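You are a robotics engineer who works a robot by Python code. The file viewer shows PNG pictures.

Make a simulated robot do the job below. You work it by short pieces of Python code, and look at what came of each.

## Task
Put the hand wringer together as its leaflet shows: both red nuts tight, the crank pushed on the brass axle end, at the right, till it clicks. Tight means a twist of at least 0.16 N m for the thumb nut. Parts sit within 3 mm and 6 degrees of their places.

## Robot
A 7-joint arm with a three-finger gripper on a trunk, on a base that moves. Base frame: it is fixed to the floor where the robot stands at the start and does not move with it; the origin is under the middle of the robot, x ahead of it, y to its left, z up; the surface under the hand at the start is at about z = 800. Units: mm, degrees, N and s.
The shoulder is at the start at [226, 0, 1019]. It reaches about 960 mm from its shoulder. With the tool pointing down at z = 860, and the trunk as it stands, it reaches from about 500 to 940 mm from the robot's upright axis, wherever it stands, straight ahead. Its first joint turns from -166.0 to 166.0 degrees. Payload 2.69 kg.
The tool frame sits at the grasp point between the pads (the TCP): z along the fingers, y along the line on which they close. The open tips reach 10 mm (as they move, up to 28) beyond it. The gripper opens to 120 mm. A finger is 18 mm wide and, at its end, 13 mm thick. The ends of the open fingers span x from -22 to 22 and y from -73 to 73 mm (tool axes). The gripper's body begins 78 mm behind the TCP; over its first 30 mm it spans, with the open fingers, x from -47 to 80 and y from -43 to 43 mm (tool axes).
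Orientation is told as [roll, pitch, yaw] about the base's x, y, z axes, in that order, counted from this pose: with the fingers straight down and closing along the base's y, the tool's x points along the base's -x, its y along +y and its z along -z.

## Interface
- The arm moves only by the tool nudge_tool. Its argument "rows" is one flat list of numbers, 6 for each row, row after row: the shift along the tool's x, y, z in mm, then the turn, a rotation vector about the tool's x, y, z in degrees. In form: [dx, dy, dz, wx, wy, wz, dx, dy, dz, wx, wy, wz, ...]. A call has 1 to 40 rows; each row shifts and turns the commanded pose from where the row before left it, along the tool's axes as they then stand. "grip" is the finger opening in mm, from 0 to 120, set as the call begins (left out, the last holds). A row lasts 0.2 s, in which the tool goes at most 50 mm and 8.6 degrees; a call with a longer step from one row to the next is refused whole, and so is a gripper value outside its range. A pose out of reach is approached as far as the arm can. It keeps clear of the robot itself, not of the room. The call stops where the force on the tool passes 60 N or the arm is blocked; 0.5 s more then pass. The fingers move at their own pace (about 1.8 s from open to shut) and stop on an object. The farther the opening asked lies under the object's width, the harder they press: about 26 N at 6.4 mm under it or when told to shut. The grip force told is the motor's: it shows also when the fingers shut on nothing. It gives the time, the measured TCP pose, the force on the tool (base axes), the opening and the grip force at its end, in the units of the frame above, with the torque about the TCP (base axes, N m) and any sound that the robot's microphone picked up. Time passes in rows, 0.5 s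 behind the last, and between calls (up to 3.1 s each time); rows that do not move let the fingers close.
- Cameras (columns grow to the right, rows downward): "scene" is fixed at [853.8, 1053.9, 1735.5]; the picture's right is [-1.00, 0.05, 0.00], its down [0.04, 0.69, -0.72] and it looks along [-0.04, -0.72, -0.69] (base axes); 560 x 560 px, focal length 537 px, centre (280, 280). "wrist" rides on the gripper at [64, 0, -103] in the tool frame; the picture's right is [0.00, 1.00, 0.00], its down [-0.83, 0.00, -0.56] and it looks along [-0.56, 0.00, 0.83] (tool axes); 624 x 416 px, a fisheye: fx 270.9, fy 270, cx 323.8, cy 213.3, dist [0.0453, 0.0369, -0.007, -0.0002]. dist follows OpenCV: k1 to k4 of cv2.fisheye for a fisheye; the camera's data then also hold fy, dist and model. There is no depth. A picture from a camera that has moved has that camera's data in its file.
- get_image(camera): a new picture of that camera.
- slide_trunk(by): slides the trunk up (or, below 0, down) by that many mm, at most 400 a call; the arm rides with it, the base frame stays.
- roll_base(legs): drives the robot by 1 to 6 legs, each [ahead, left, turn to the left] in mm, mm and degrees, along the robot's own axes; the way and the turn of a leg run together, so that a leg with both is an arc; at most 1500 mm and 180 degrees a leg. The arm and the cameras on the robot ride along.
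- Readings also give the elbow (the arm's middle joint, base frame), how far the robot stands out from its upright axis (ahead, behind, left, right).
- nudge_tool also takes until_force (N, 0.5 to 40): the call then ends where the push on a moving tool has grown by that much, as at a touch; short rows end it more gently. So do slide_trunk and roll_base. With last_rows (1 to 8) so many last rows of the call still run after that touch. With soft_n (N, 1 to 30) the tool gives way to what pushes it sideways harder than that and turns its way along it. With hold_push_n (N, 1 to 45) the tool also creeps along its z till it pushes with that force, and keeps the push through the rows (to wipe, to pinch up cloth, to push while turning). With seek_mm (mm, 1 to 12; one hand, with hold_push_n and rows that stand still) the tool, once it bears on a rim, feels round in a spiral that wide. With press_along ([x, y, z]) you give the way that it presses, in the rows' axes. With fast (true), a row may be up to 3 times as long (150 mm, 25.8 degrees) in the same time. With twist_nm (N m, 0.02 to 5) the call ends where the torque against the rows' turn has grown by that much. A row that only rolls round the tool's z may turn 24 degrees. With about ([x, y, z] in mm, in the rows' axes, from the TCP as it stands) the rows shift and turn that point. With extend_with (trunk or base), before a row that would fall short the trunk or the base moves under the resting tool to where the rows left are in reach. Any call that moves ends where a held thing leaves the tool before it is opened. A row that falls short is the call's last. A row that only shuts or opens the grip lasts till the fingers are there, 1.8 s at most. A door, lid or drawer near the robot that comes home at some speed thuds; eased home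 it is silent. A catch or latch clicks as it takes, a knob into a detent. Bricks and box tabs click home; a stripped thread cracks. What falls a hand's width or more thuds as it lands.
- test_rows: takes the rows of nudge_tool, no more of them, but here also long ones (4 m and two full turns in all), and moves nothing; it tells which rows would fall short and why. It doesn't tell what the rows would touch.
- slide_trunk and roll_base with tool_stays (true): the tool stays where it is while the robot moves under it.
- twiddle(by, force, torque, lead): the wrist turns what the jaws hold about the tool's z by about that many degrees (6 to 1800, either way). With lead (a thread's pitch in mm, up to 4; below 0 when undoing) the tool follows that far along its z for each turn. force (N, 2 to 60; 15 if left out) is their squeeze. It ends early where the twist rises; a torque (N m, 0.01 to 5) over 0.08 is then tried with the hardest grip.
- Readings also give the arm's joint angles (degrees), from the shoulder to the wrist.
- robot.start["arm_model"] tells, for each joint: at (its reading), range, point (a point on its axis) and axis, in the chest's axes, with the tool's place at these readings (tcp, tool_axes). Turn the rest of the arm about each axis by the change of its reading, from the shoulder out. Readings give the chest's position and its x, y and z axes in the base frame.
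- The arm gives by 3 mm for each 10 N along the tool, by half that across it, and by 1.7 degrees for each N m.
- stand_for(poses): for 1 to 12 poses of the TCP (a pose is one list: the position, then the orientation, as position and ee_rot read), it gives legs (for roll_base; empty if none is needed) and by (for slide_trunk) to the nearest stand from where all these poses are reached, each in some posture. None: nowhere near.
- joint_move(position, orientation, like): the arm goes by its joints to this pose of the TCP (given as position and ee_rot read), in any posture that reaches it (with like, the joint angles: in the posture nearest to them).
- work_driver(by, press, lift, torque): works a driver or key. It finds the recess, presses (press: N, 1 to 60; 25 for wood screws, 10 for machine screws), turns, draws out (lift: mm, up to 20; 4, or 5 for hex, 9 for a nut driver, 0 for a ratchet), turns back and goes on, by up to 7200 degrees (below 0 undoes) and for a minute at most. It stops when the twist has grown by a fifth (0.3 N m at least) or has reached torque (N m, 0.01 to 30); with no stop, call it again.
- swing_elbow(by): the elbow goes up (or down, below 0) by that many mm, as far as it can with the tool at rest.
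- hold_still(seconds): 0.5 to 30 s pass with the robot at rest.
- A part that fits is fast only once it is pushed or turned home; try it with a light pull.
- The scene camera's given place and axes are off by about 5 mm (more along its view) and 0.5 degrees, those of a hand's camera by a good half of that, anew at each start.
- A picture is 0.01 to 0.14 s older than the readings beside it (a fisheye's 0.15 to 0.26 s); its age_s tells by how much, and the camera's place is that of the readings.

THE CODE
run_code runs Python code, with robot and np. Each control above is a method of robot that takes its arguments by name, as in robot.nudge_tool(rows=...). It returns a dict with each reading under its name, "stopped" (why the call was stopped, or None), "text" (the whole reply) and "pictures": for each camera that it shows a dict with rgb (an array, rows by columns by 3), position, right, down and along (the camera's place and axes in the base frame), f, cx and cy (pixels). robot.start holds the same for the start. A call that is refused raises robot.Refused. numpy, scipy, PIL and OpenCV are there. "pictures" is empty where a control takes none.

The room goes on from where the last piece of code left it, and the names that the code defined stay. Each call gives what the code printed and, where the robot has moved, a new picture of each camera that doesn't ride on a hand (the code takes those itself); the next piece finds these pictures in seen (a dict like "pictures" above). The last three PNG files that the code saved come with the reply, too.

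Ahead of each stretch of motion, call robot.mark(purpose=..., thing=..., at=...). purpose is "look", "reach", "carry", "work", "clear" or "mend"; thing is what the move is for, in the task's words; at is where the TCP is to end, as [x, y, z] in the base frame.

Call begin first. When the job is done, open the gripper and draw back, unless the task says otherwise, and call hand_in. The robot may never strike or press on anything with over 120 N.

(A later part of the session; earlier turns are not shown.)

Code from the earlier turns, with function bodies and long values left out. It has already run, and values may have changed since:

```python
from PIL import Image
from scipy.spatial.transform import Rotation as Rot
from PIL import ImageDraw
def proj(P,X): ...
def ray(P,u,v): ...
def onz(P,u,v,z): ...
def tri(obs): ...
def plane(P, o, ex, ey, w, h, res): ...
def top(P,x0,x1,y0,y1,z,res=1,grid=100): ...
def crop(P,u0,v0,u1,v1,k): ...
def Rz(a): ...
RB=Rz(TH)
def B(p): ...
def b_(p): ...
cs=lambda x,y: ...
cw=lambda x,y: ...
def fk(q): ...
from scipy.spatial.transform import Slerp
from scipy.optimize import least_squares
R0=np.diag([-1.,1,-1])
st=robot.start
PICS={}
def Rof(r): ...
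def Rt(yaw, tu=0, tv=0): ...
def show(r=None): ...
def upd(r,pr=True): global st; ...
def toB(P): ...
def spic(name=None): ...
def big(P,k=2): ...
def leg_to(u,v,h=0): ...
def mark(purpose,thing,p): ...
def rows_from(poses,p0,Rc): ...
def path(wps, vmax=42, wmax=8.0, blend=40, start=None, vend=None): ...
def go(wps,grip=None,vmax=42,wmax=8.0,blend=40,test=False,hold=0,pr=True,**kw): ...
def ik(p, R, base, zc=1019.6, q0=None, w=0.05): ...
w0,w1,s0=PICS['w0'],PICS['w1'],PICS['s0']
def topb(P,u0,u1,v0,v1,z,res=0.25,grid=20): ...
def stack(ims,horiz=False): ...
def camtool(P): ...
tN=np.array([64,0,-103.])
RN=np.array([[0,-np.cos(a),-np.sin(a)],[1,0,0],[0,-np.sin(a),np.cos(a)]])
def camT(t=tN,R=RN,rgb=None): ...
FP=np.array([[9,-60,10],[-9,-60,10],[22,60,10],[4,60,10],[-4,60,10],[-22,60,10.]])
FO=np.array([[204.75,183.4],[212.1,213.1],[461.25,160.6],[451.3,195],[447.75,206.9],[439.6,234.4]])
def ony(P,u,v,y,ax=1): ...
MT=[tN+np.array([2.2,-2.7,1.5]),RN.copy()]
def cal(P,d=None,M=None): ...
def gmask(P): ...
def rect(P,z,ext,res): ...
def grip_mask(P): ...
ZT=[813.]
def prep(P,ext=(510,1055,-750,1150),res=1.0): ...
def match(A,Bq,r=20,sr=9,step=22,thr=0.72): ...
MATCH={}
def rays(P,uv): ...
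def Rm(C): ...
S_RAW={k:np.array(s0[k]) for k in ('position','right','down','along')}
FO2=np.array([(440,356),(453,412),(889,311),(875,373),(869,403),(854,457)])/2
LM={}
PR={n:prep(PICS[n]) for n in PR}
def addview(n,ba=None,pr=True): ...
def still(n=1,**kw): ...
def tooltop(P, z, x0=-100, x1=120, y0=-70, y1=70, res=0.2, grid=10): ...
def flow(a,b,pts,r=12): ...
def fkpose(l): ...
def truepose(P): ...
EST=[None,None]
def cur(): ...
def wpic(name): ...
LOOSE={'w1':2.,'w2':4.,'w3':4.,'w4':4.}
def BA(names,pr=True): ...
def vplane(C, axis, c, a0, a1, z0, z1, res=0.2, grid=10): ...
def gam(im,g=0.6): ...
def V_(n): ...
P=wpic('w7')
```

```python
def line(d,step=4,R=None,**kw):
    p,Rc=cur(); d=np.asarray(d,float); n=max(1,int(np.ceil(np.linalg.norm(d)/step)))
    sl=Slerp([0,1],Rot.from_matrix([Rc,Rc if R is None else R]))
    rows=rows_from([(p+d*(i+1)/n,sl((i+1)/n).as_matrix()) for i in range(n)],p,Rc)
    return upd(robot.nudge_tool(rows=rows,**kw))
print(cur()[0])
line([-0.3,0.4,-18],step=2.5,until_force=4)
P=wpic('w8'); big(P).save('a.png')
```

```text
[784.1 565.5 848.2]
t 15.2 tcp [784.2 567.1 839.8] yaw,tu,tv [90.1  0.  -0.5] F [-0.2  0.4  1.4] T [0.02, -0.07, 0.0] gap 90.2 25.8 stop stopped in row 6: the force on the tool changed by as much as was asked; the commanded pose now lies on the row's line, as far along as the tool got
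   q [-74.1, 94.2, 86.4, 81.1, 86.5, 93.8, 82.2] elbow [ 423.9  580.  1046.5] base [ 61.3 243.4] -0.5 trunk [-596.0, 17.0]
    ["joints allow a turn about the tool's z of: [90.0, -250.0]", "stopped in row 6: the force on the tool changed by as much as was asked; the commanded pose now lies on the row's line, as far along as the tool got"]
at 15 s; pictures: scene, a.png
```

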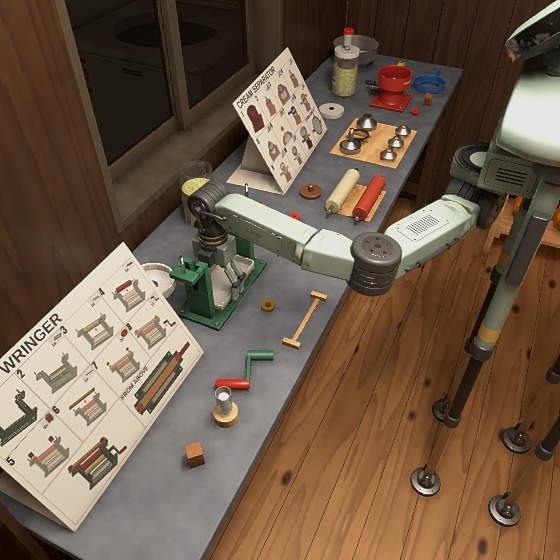

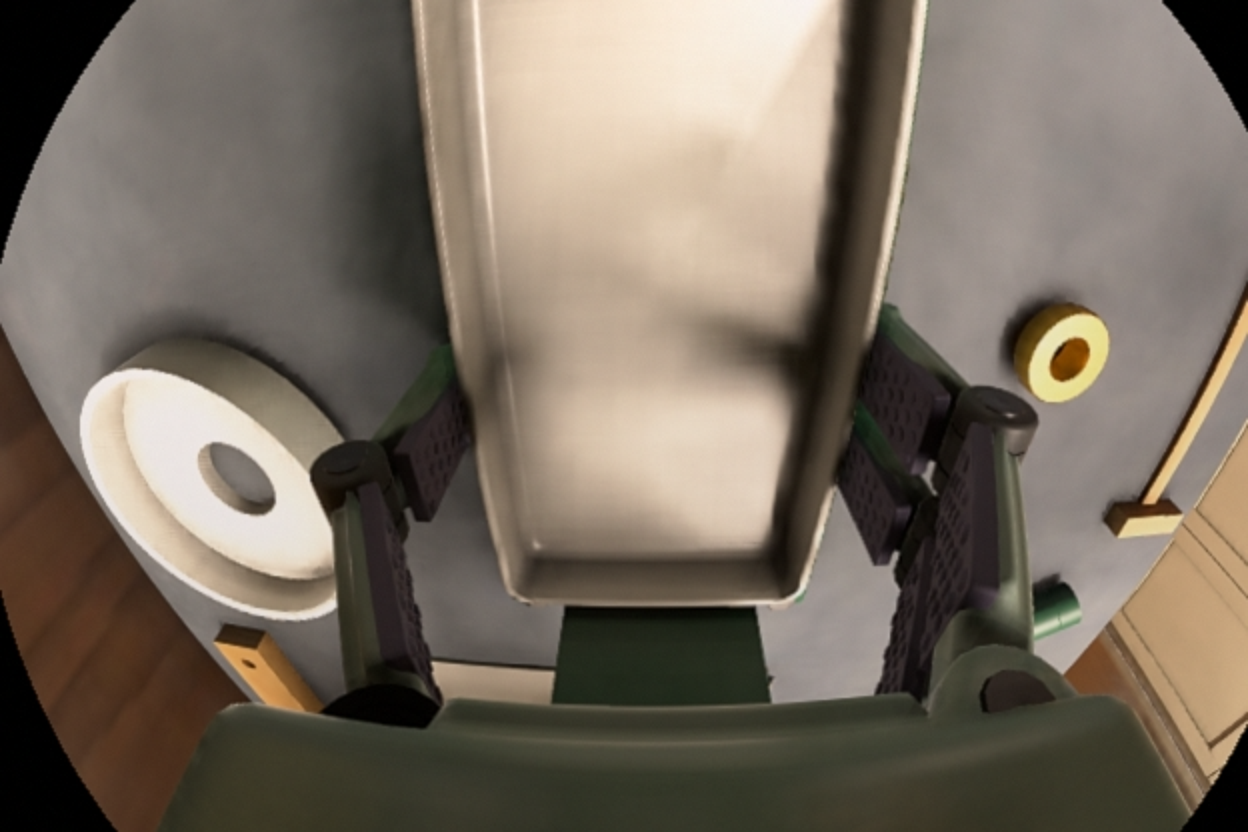

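```python
print(cur()[0],Rot.from_matrix(cur()[1]@R0).as_euler('zxy',degrees=True))
addview('w7'); addview('w8',list(PR)+['w8'])
gam(stack([vplane(V_(n),'v',640.5,720,850,820,900,0.15,5) for n in ('w7','w8')])).save('b.png')
gam(stack([topb(V_('w8'),720,860,440,690,z,0.2,10) for z in (810,837)])).save('c.png')
```

```text
[784.2 566.4 840.3] [90.2  0.  -0.4]
matches 8
matches 19
mount [1.12, -3.55, 1.87, -0.04, 0.06, -0.26] sd [0.52, 0.31, 1.51, 0.08, 0.09, 0.1, 1.57] z 798.0 scene [-0.3, 3.58, -0.63, 0.43, -0.09, -0.03] fing [-1.2 -0.3  0.4 -0.2] cost 166 2133
   w5 [0.09, 0.11, -0.01, 0.05, 0.06, -0.02] [619.8 345.4 823.4] [90.11, -0.04, 0.23]
   w6 [-0.27, -0.36, -0.33, -0.08, 0.04, 0.0] [688.6 568.8 867.2] [90.12, -0.04, 0.04]
   w7 [-0.37, 0.33, 0.04, 0.02, 0.08, -0.01] [783.7 565.8 848.3] [90.16, 0.04, 0.02]
   w8 [0.39, 0.04, 0.31, -0.01, -0.06, -0.0] [784.6 566.5 840.6] [90.18, 0.03, -0.48]
at 15 s; pictures: b.png, c.png
```

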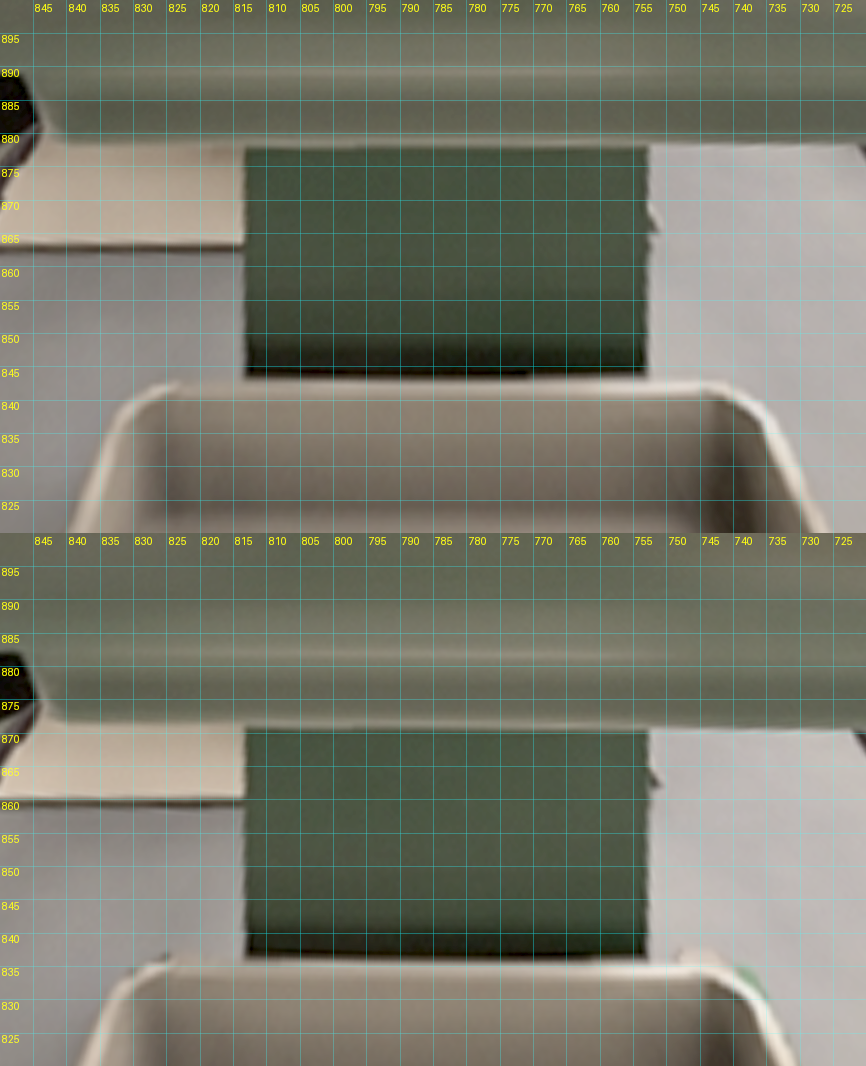

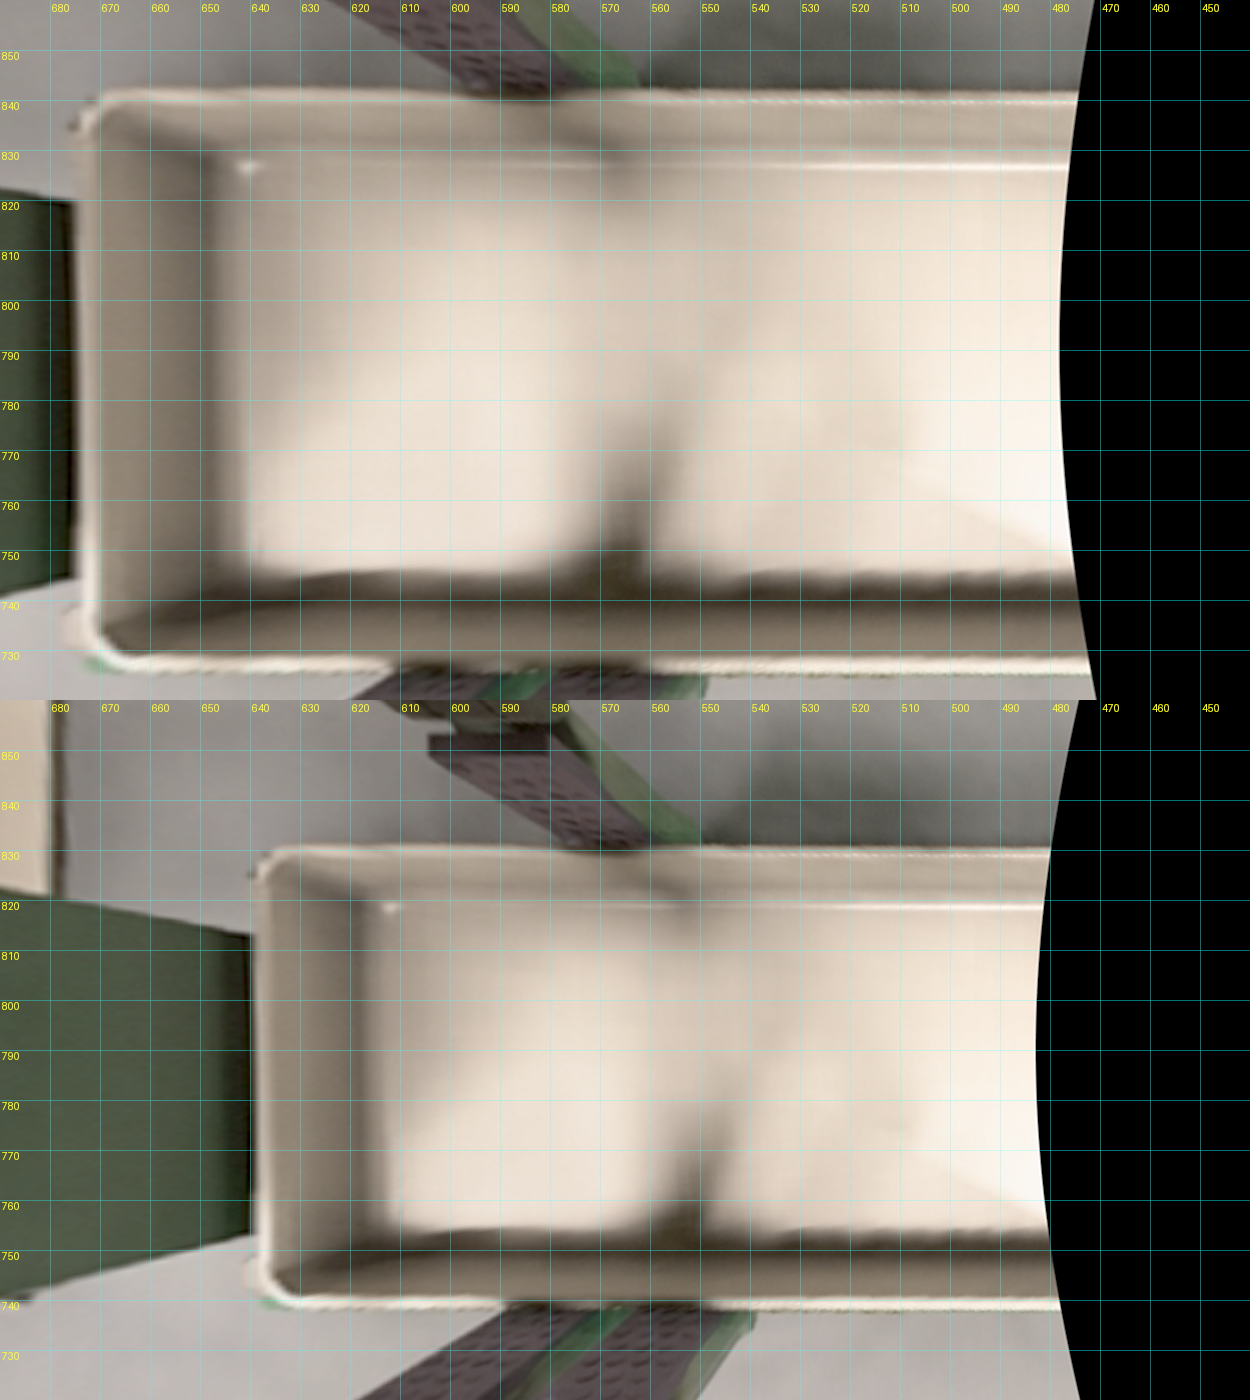

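```python
p,Rc=cur()
poses=[(p+[-1.8,0,0.3],Rt(90))]+[(p+[-1.8,0,-z],Rt(90)) for z in (1,3,5,7,9)]
upd(robot.nudge_tool(rows=rows_from(poses,p,Rc),until_force=5))
P=wpic('w9'); big(P).save('a.png'); print(cur()[0])
```

```text
t 16.7 tcp [781.5 567.3 839.9] yaw,tu,tv [89.5 -0.2  0.2] F [-0.9  0.1  1.3] T [0.05, -0.11, 0.02] gap 90.2 25.5 stop stopped in row 5: the force on the tool changed by as much as was asked; the commanded pose now lies on the row's line, as far along as the tool got
   q [-74.0, 94.2, 86.5, 80.8, 86.2, 94.2, 82.9] elbow [ 423.9  580.  1046.5] base [ 61.3 243.4] -0.5 trunk [-596.0, 17.0]
    ["joints allow a turn about the tool's z of: [90.0, -260.0]", "stopped in row 5: the force on the tool changed by as much as was asked; the commanded pose now lies on the row's line, as far along as the tool got"]
[782.2 566.7 839.9]
at 17 s; pictures: scene, a.png
```

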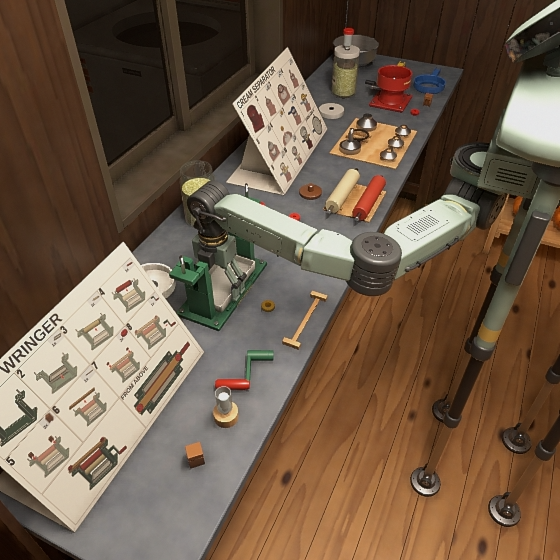

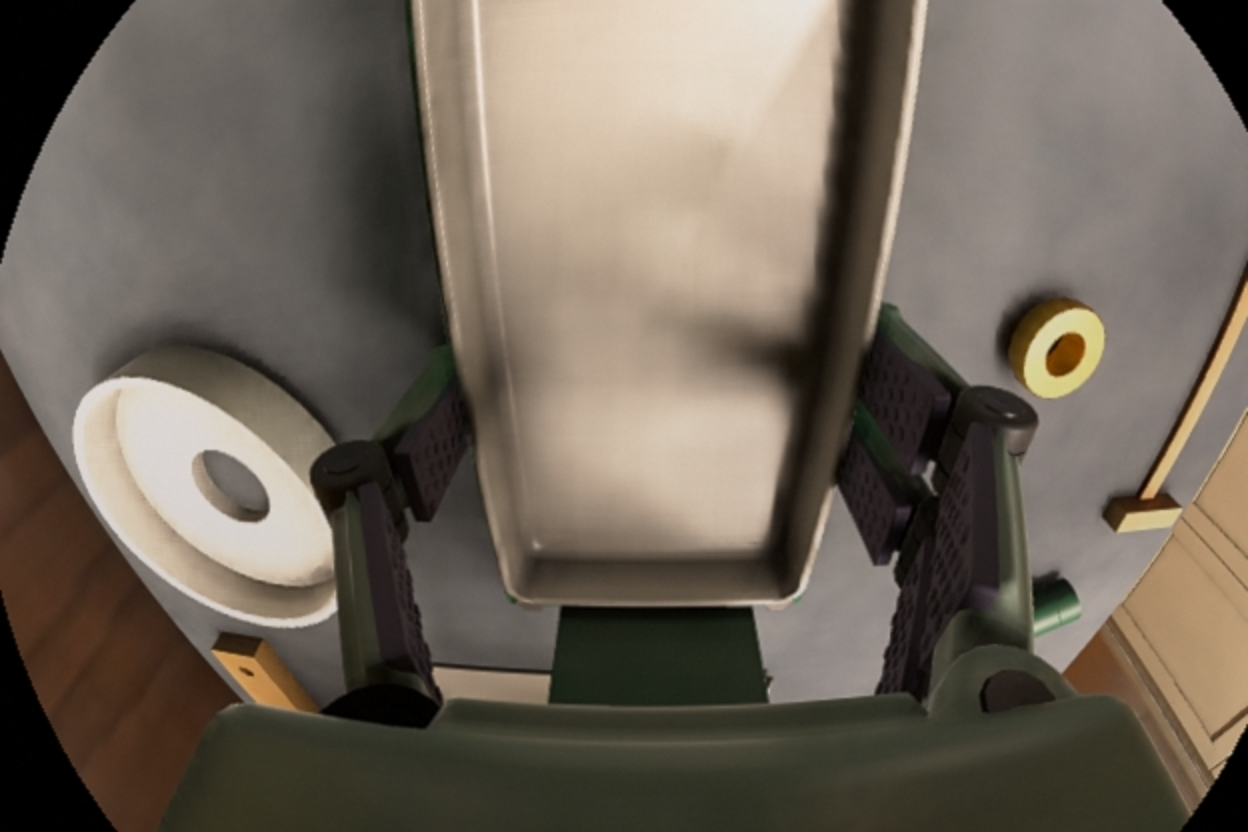

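```python
C=camT(*MT)
for g,a,b in [(120,(250,497),(1102,440)),(108,(291,478),(1058,420)),(90,(343,462),(999,402))]:
    print(g,ony(C,a[0]/2,a[1]/2,12,0),ony(C,b[0]/2,b[1]/2,25,0))
addview('w9',list(PR)+['w9'])
gam(stack([vplane(V_(n),'v',640.5,720,850,820,880,0.15,5) for n in ('w9',)]+[topb(V_('w9'),720,860,440,690,837,0.2,10)])).save('b.png')
crop(spic(),180,230,280,340,10).save('c.png')
```

```text
120 [ 12.  -70.3 -43.3] [ 25.   69.1 -44.4]
108 [ 12.  -64.7 -37.8] [ 25.   63.7 -38.6]
90 [ 12.  -56.4 -32.9] [ 25.   54.7 -33.2]
matches 29
mount [1.17, -3.57, 1.86, -0.04, 0.04, -0.28] sd [0.52, 0.3, 1.51, 0.08, 0.09, 0.1, 1.56] z 798.2 scene [-0.49, 3.13, -0.6, 0.43, -0.09, -0.02] fing [-1.2 -0.3  0.4 -0.2] cost 171 2197
   w6 [-0.36, -0.41, -0.37, -0.07, 0.06, -0.01] [688.5 568.8 867.2] [90.1, -0.03, 0.06]
   w7 [-0.51, 0.44, 0.14, 0.02, 0.1, -0.01] [783.6 565.9 848.4] [90.16, 0.04, 0.05]
   w8 [0.25, 0.08, 0.44, -0.02, -0.06, -0.01] [784.4 566.5 840.7] [90.17, 0.01, -0.48]
   w9 [0.44, -0.11, -0.26, 0.02, -0.05, 0.04] [782.7 566.6 839.6] [89.63, -0.14, 0.14]
at 17 s; pictures: b.png, c.png
```

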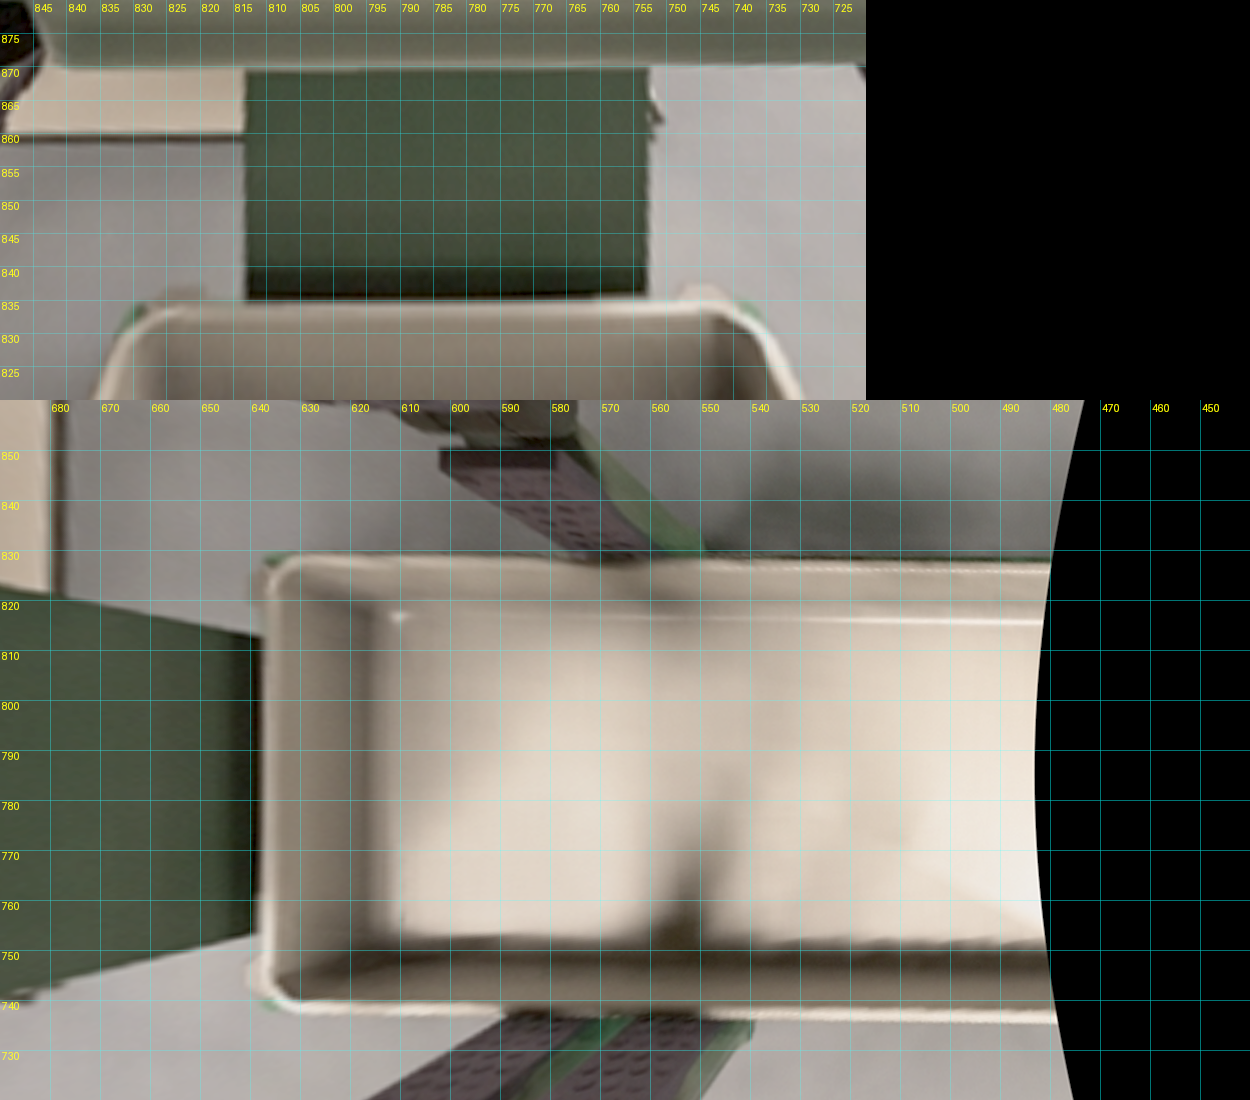

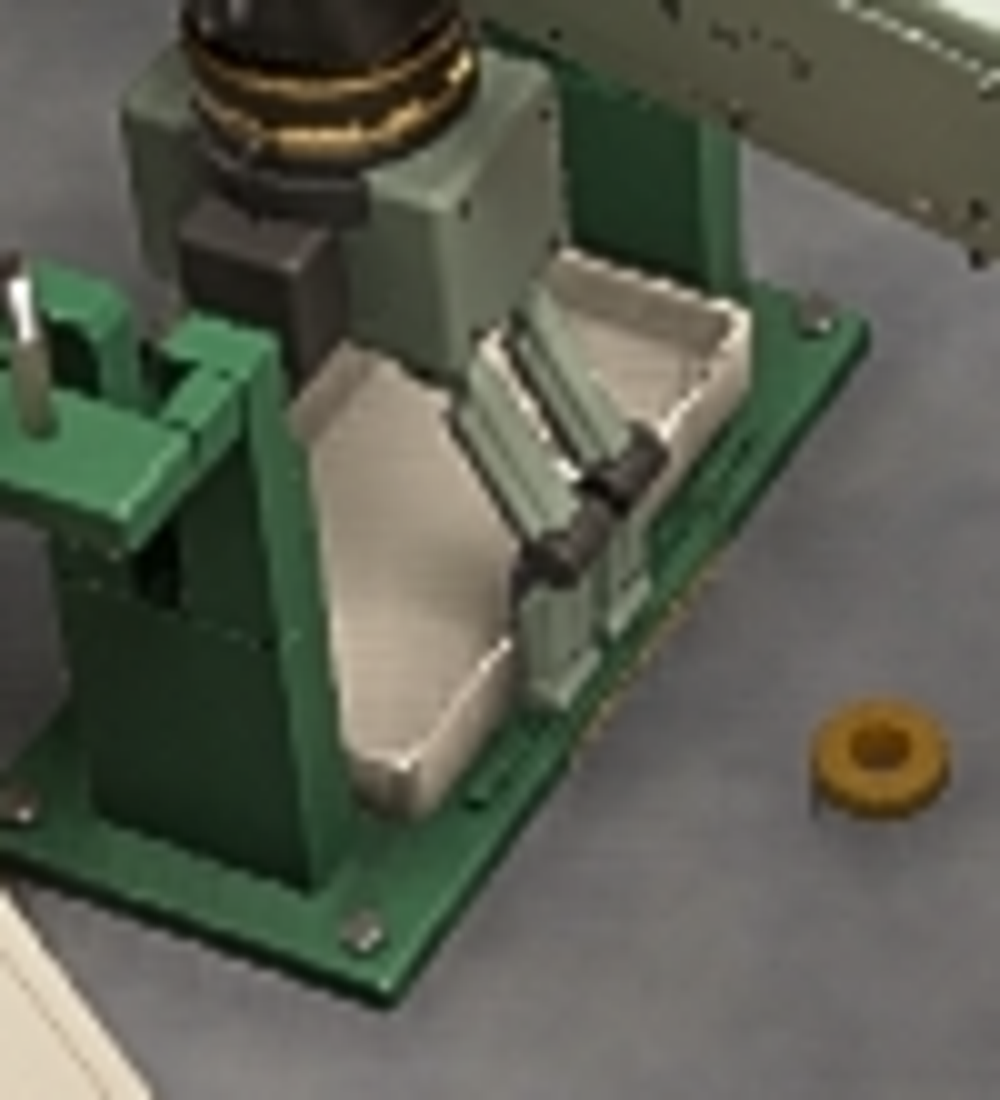

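```python
mark('clear','drip tray',[700,560,880])
still(1,grip=104)
P=wpic('w10'); big(P).save('a.png'); print(cur()[0])
addview('w10',list(PR)+['w10'])
gam(stack([topb(V_('w10'),720,860,440,690,z,0.2,10) for z in (832,837)])).save('b.png')
crop(spic(),180,230,280,340,10).save('c.png')
```

```text
t 17.5 tcp [781.5 567.3 839.8] yaw,tu,tv [89.5 -0.2  0.1] F [ 1.8 -0.3 -0.3] T [-0.0, 0.01, 0.01] gap 103.4 0.1 stop None
   q [-74.0, 94.2, 86.5, 80.8, 86.2, 94.2, 82.9] elbow [ 423.9  580.  1046.5] base [ 61.3 243.4] -0.5 trunk [-596.0, 17.0]
    ['mean force: [0.0, -0.27, -0.2]', "joints allow a turn about the tool's z of: [90.0, -260.0]"]
[782.2 566.7 839.9]
matches 42
mount [1.2, -3.58, 1.84, -0.04, 0.03, -0.29] sd [0.52, 0.3, 1.51, 0.08, 0.09, 0.1, 1.55] z 798.3 scene [-0.63, 2.8, -0.64, 0.44, -0.08, -0.01] fing [-1.2 -0.3  0.4 -0.2] cost 177 2287
   w7 [-0.59, 0.51, 0.17, 0.02, 0.12, -0.01] [783.5 566.  848.4] [90.16, 0.04, 0.07]
   w8 [0.14, 0.13, 0.45, -0.02, -0.06, -0.02] [784.3 566.5 840.8] [90.16, 0.01, -0.48]
   w9 [0.38, -0.07, -0.25, 0.02, -0.04, 0.03] [782.6 566.6 839.6] [89.62, -0.14, 0.16]
   w10 [0.35, -0.08, -0.05, 0.01, -0.04, 0.03] [782.6 566.6 839.8] [89.61, -0.15, 0.11]
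at 18 s; pictures: scene, a.png, b.png, c.png
```

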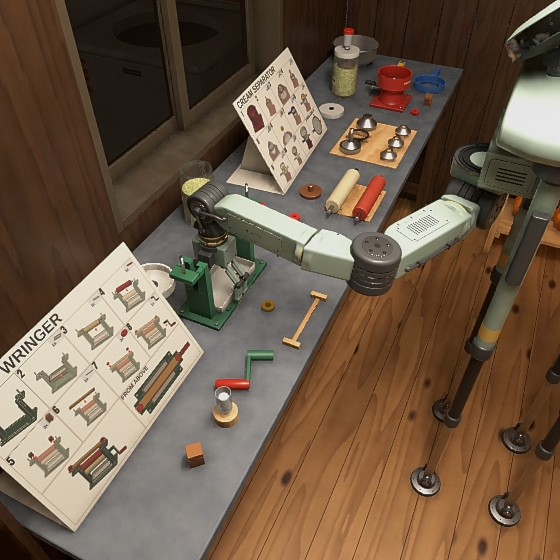

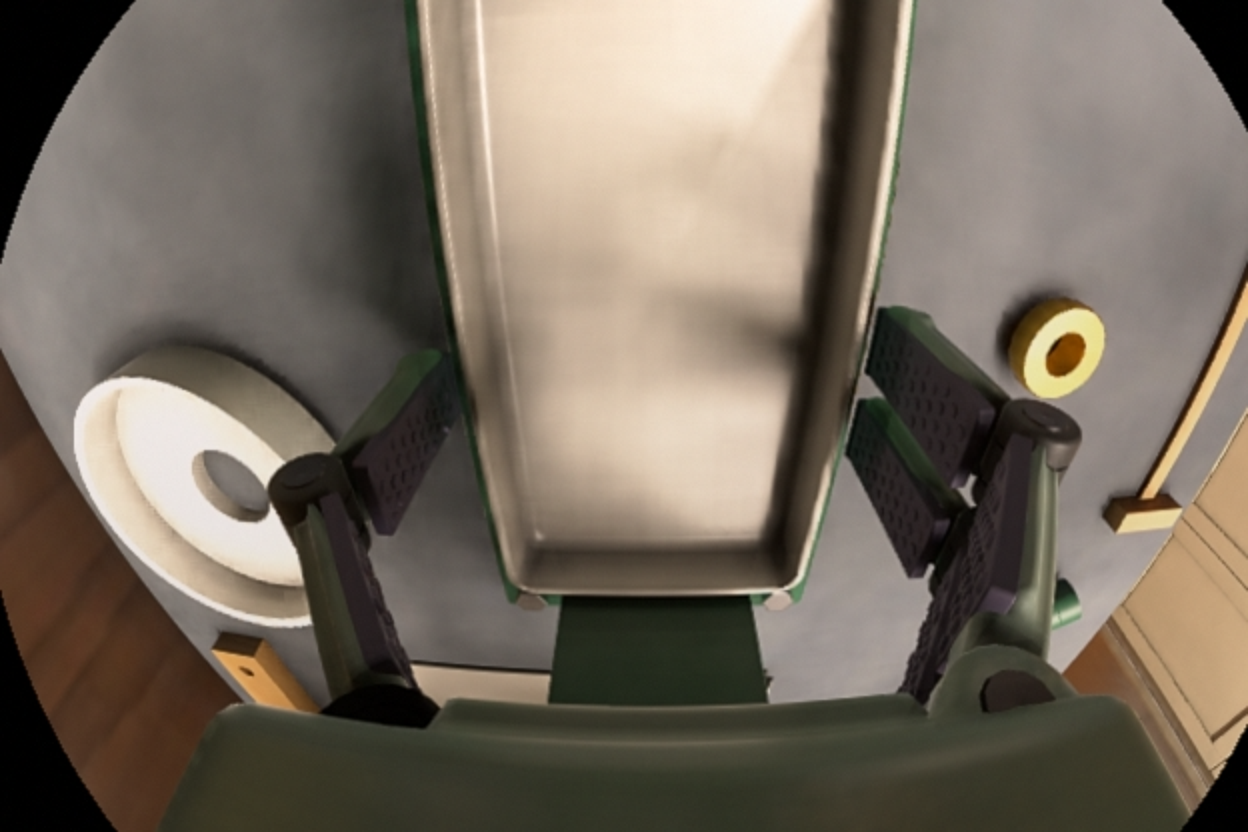

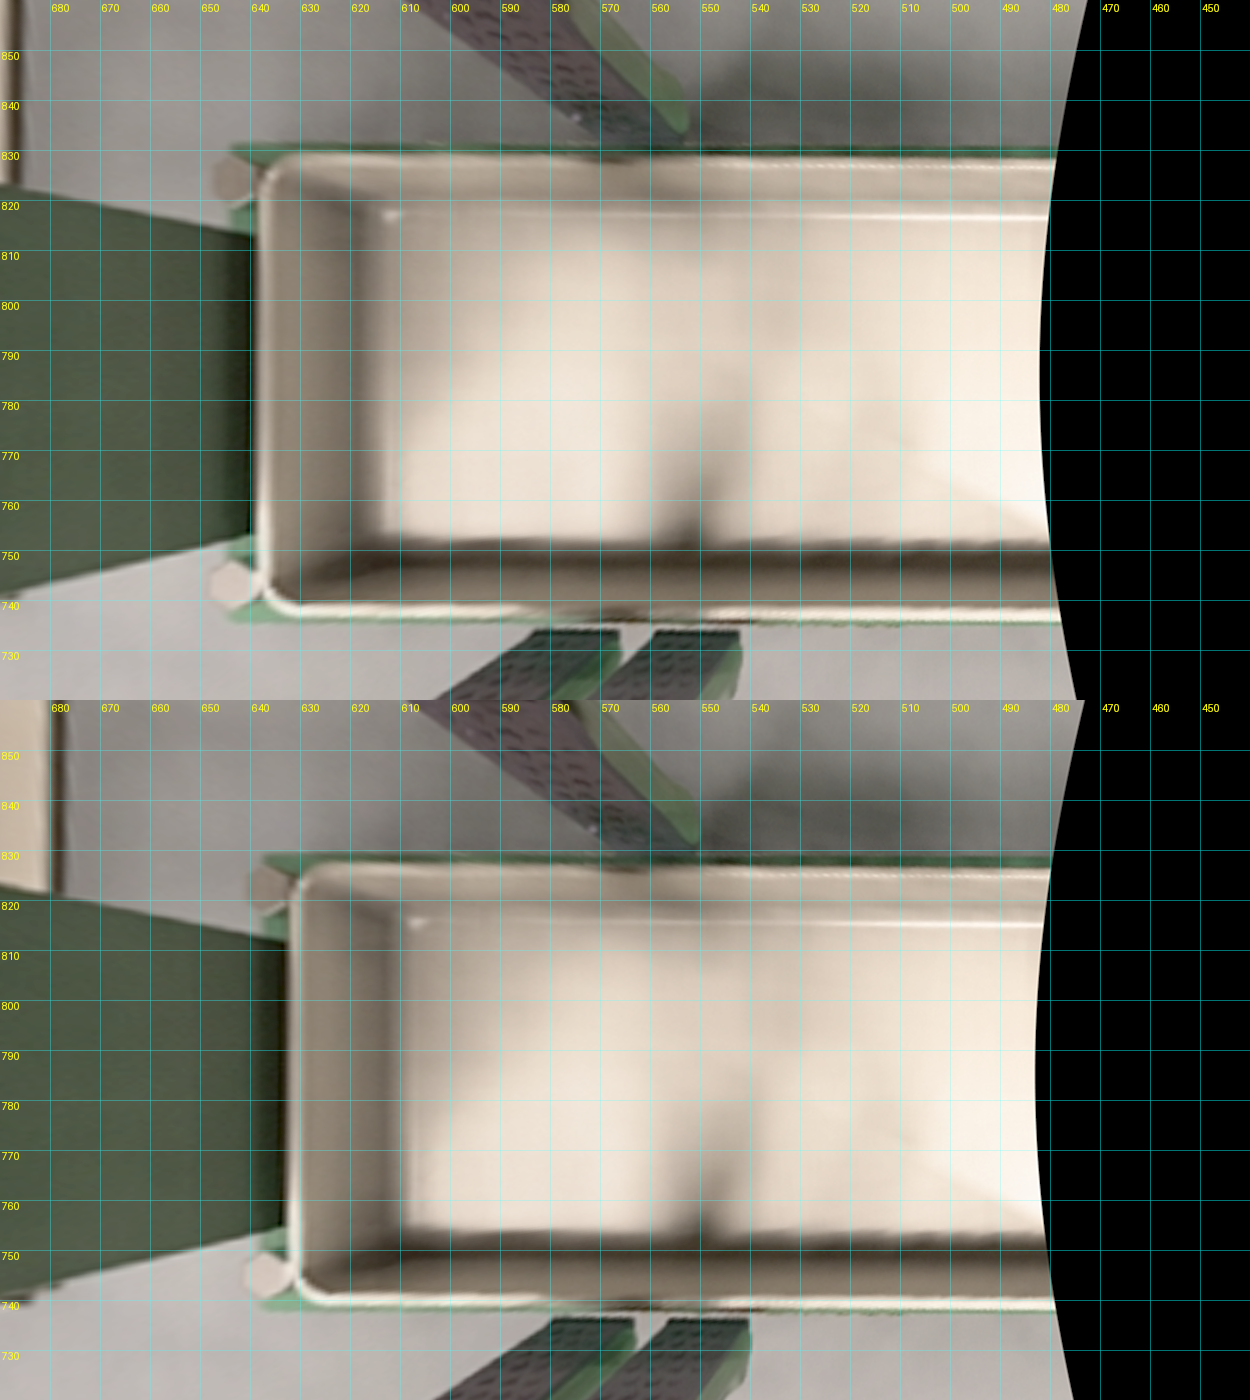

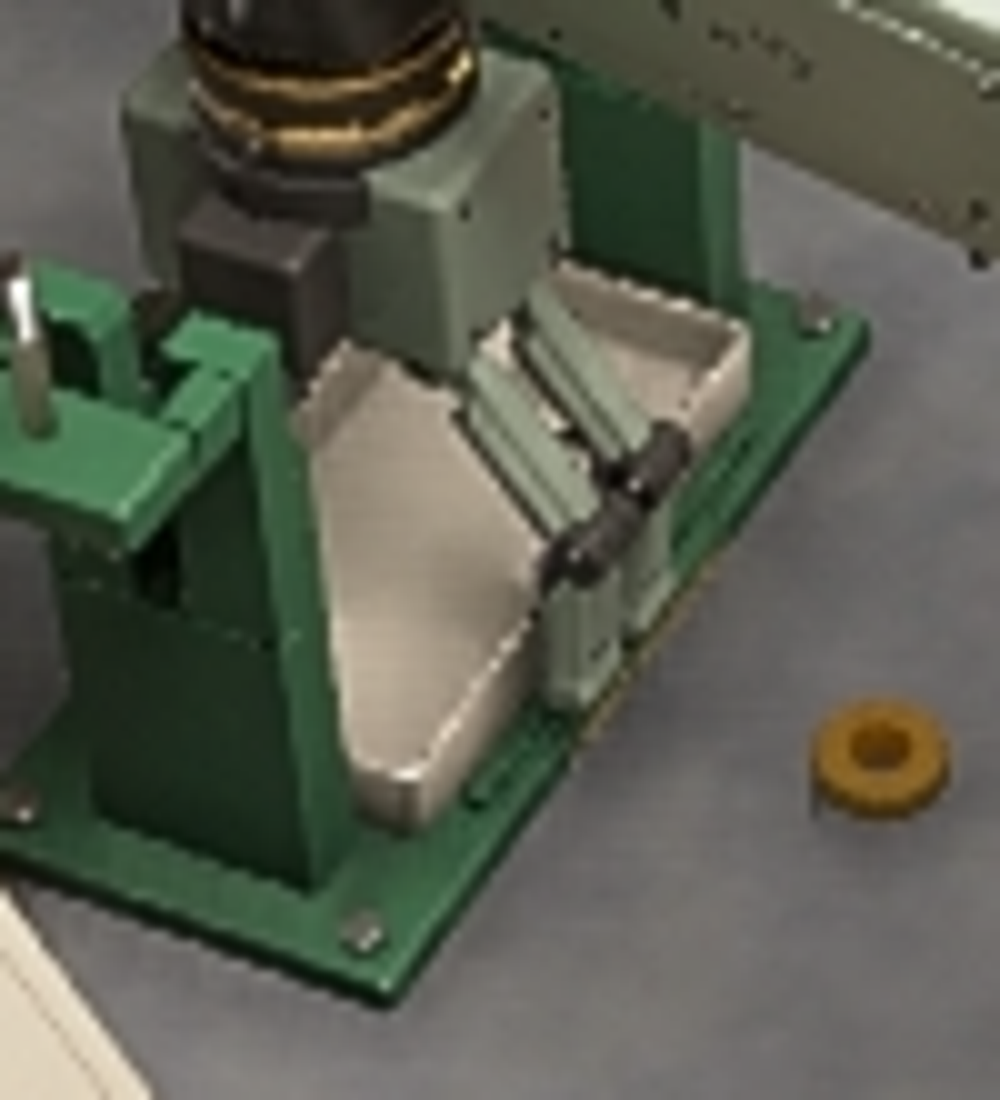

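```python
stack([topb(V_(n),530,690,-70,210,830,0.3,10) for n in ('w0','w1','s0')]).save('a.png')
gam(stack([vplane(V_('s0'),'v',459.5,740,830,870,1030,0.15,10),vplane(V_('w3'),'v',440.5,740,830,870,1030,0.15,10),vplane(V_('w0'),'v',640.5,740,830,870,1030,0.15,10)],True)).save('b.png')
mark('reach','cream roller',[652,70,845])
go([([782,566,885],None),([665,540,900],None),([652,300,935],None),([652,75,935],Rt(90))],grip=66,blend=50) if False else None
```

```text
at 18 s; pictures: a.png, b.png
```

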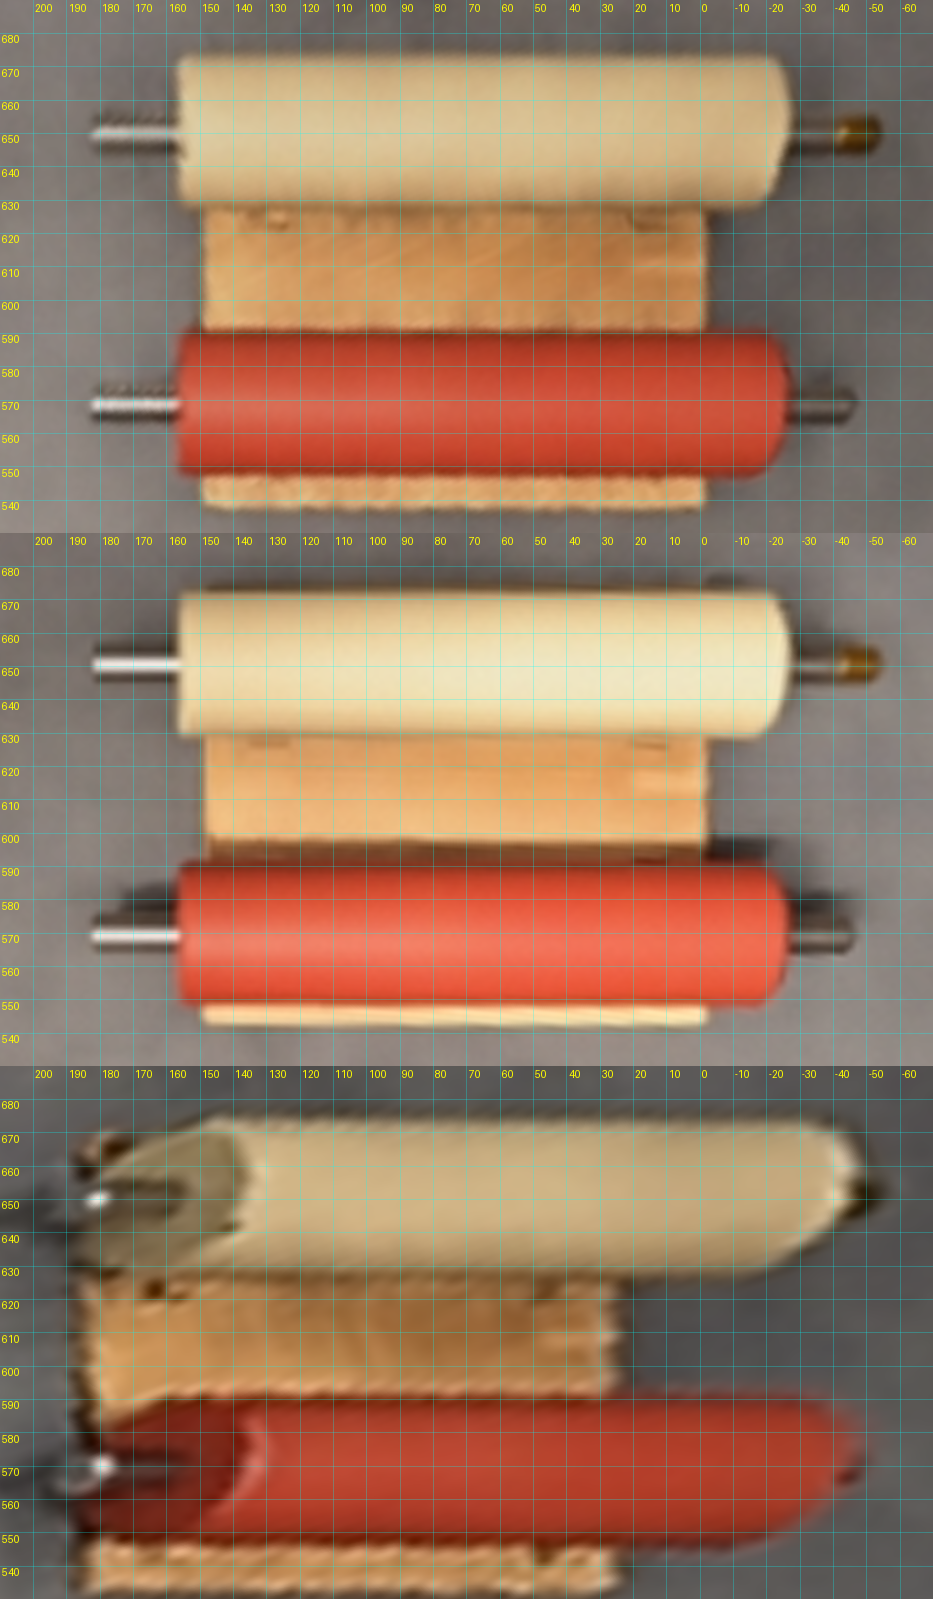

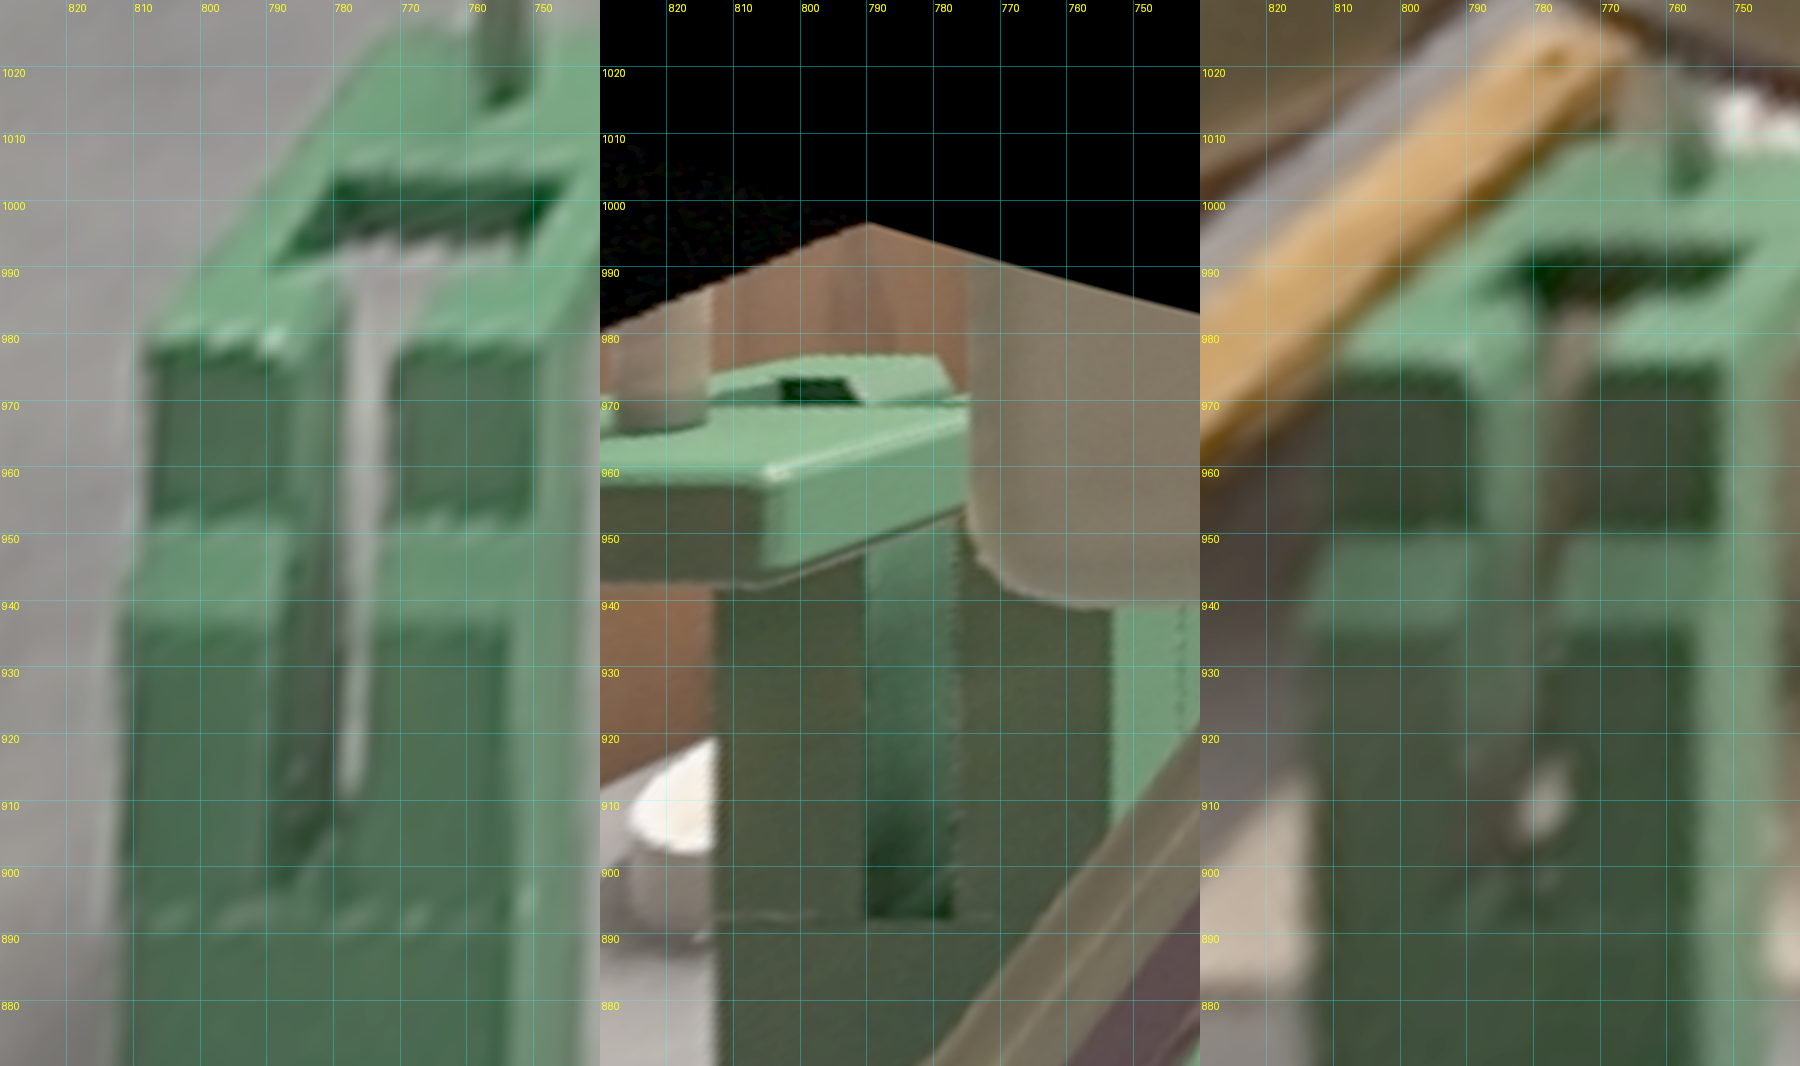

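```python
mark('clear','drip tray',[660,545,910])
go([([782.5,566.5,885],None),([660,555,915],Rt(90))],blend=25,pr=False)
P=wpic('w11'); big(P).save('a.png')
mark('reach','cream roller',[650.3,68,838])
go([([650,300,940],None),([650.3,68,935],Rt(90))],grip=62,vmax=48)
P=wpic('w12'); big(P).save('b.png'); addview('w11'); addview('w12',list(PR)+['w12'])
stack([topb(V_(n),530,690,-70,210,830,0.2,10) for n in ('w12',)]).save('c.png')
```

```text
t 22.0 tcp [651.4  68.2 934. ] yaw,tu,tv [90.2 -0.1  0.6] F [-0.2  1.2  0. ] T [0.0, 0.0, 0.01] gap 61.8 0.0 stop None
   q [-37.3, 108.9, 77.4, 117.4, 66.9, 92.0, 6.7] elbow [ 578.5  417.4 1143.1] base [ 61.3 243.5] -0.5 trunk [-596.0, 17.0]
    ["joints allow a turn about the tool's z of: [170.0, -180.0]"]
matches 110
matches 17
mount [1.11, -3.61, 1.64, 0.01, 0.08, -0.38] sd [0.49, 0.26, 1.49, 0.07, 0.08, 0.08, 1.53] z 797.8 scene [-3.21, 1.16, -3.32, 0.39, -0.11, 0.11] fing [-1.2 -0.3  0.4 -0.2] cost 221 2553
   w9 [0.27, -0.13, -0.08, 0.01, -0.0, 0.05] [782.5 566.6 839.8] [89.64, -0.15, 0.19]
   w10 [0.24, -0.15, 0.14, 0.0, -0.01, 0.04] [782.5 566.5 840. ] [89.62, -0.16, 0.14]
   w11 [1.3, 0.7, -0.08, 0.04, -0.2, -0.01] [660.1 555.4 915.6] [90.09, 0.24, -0.38]
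   w12 [0.18, 0.01, 0.31, 0.08, -0.11, -0.04] [651.9  67.4 935. ] [90.24, 0.01, 0.48]
at 22 s; pictures: scene, a.png, b.png, c.png
```

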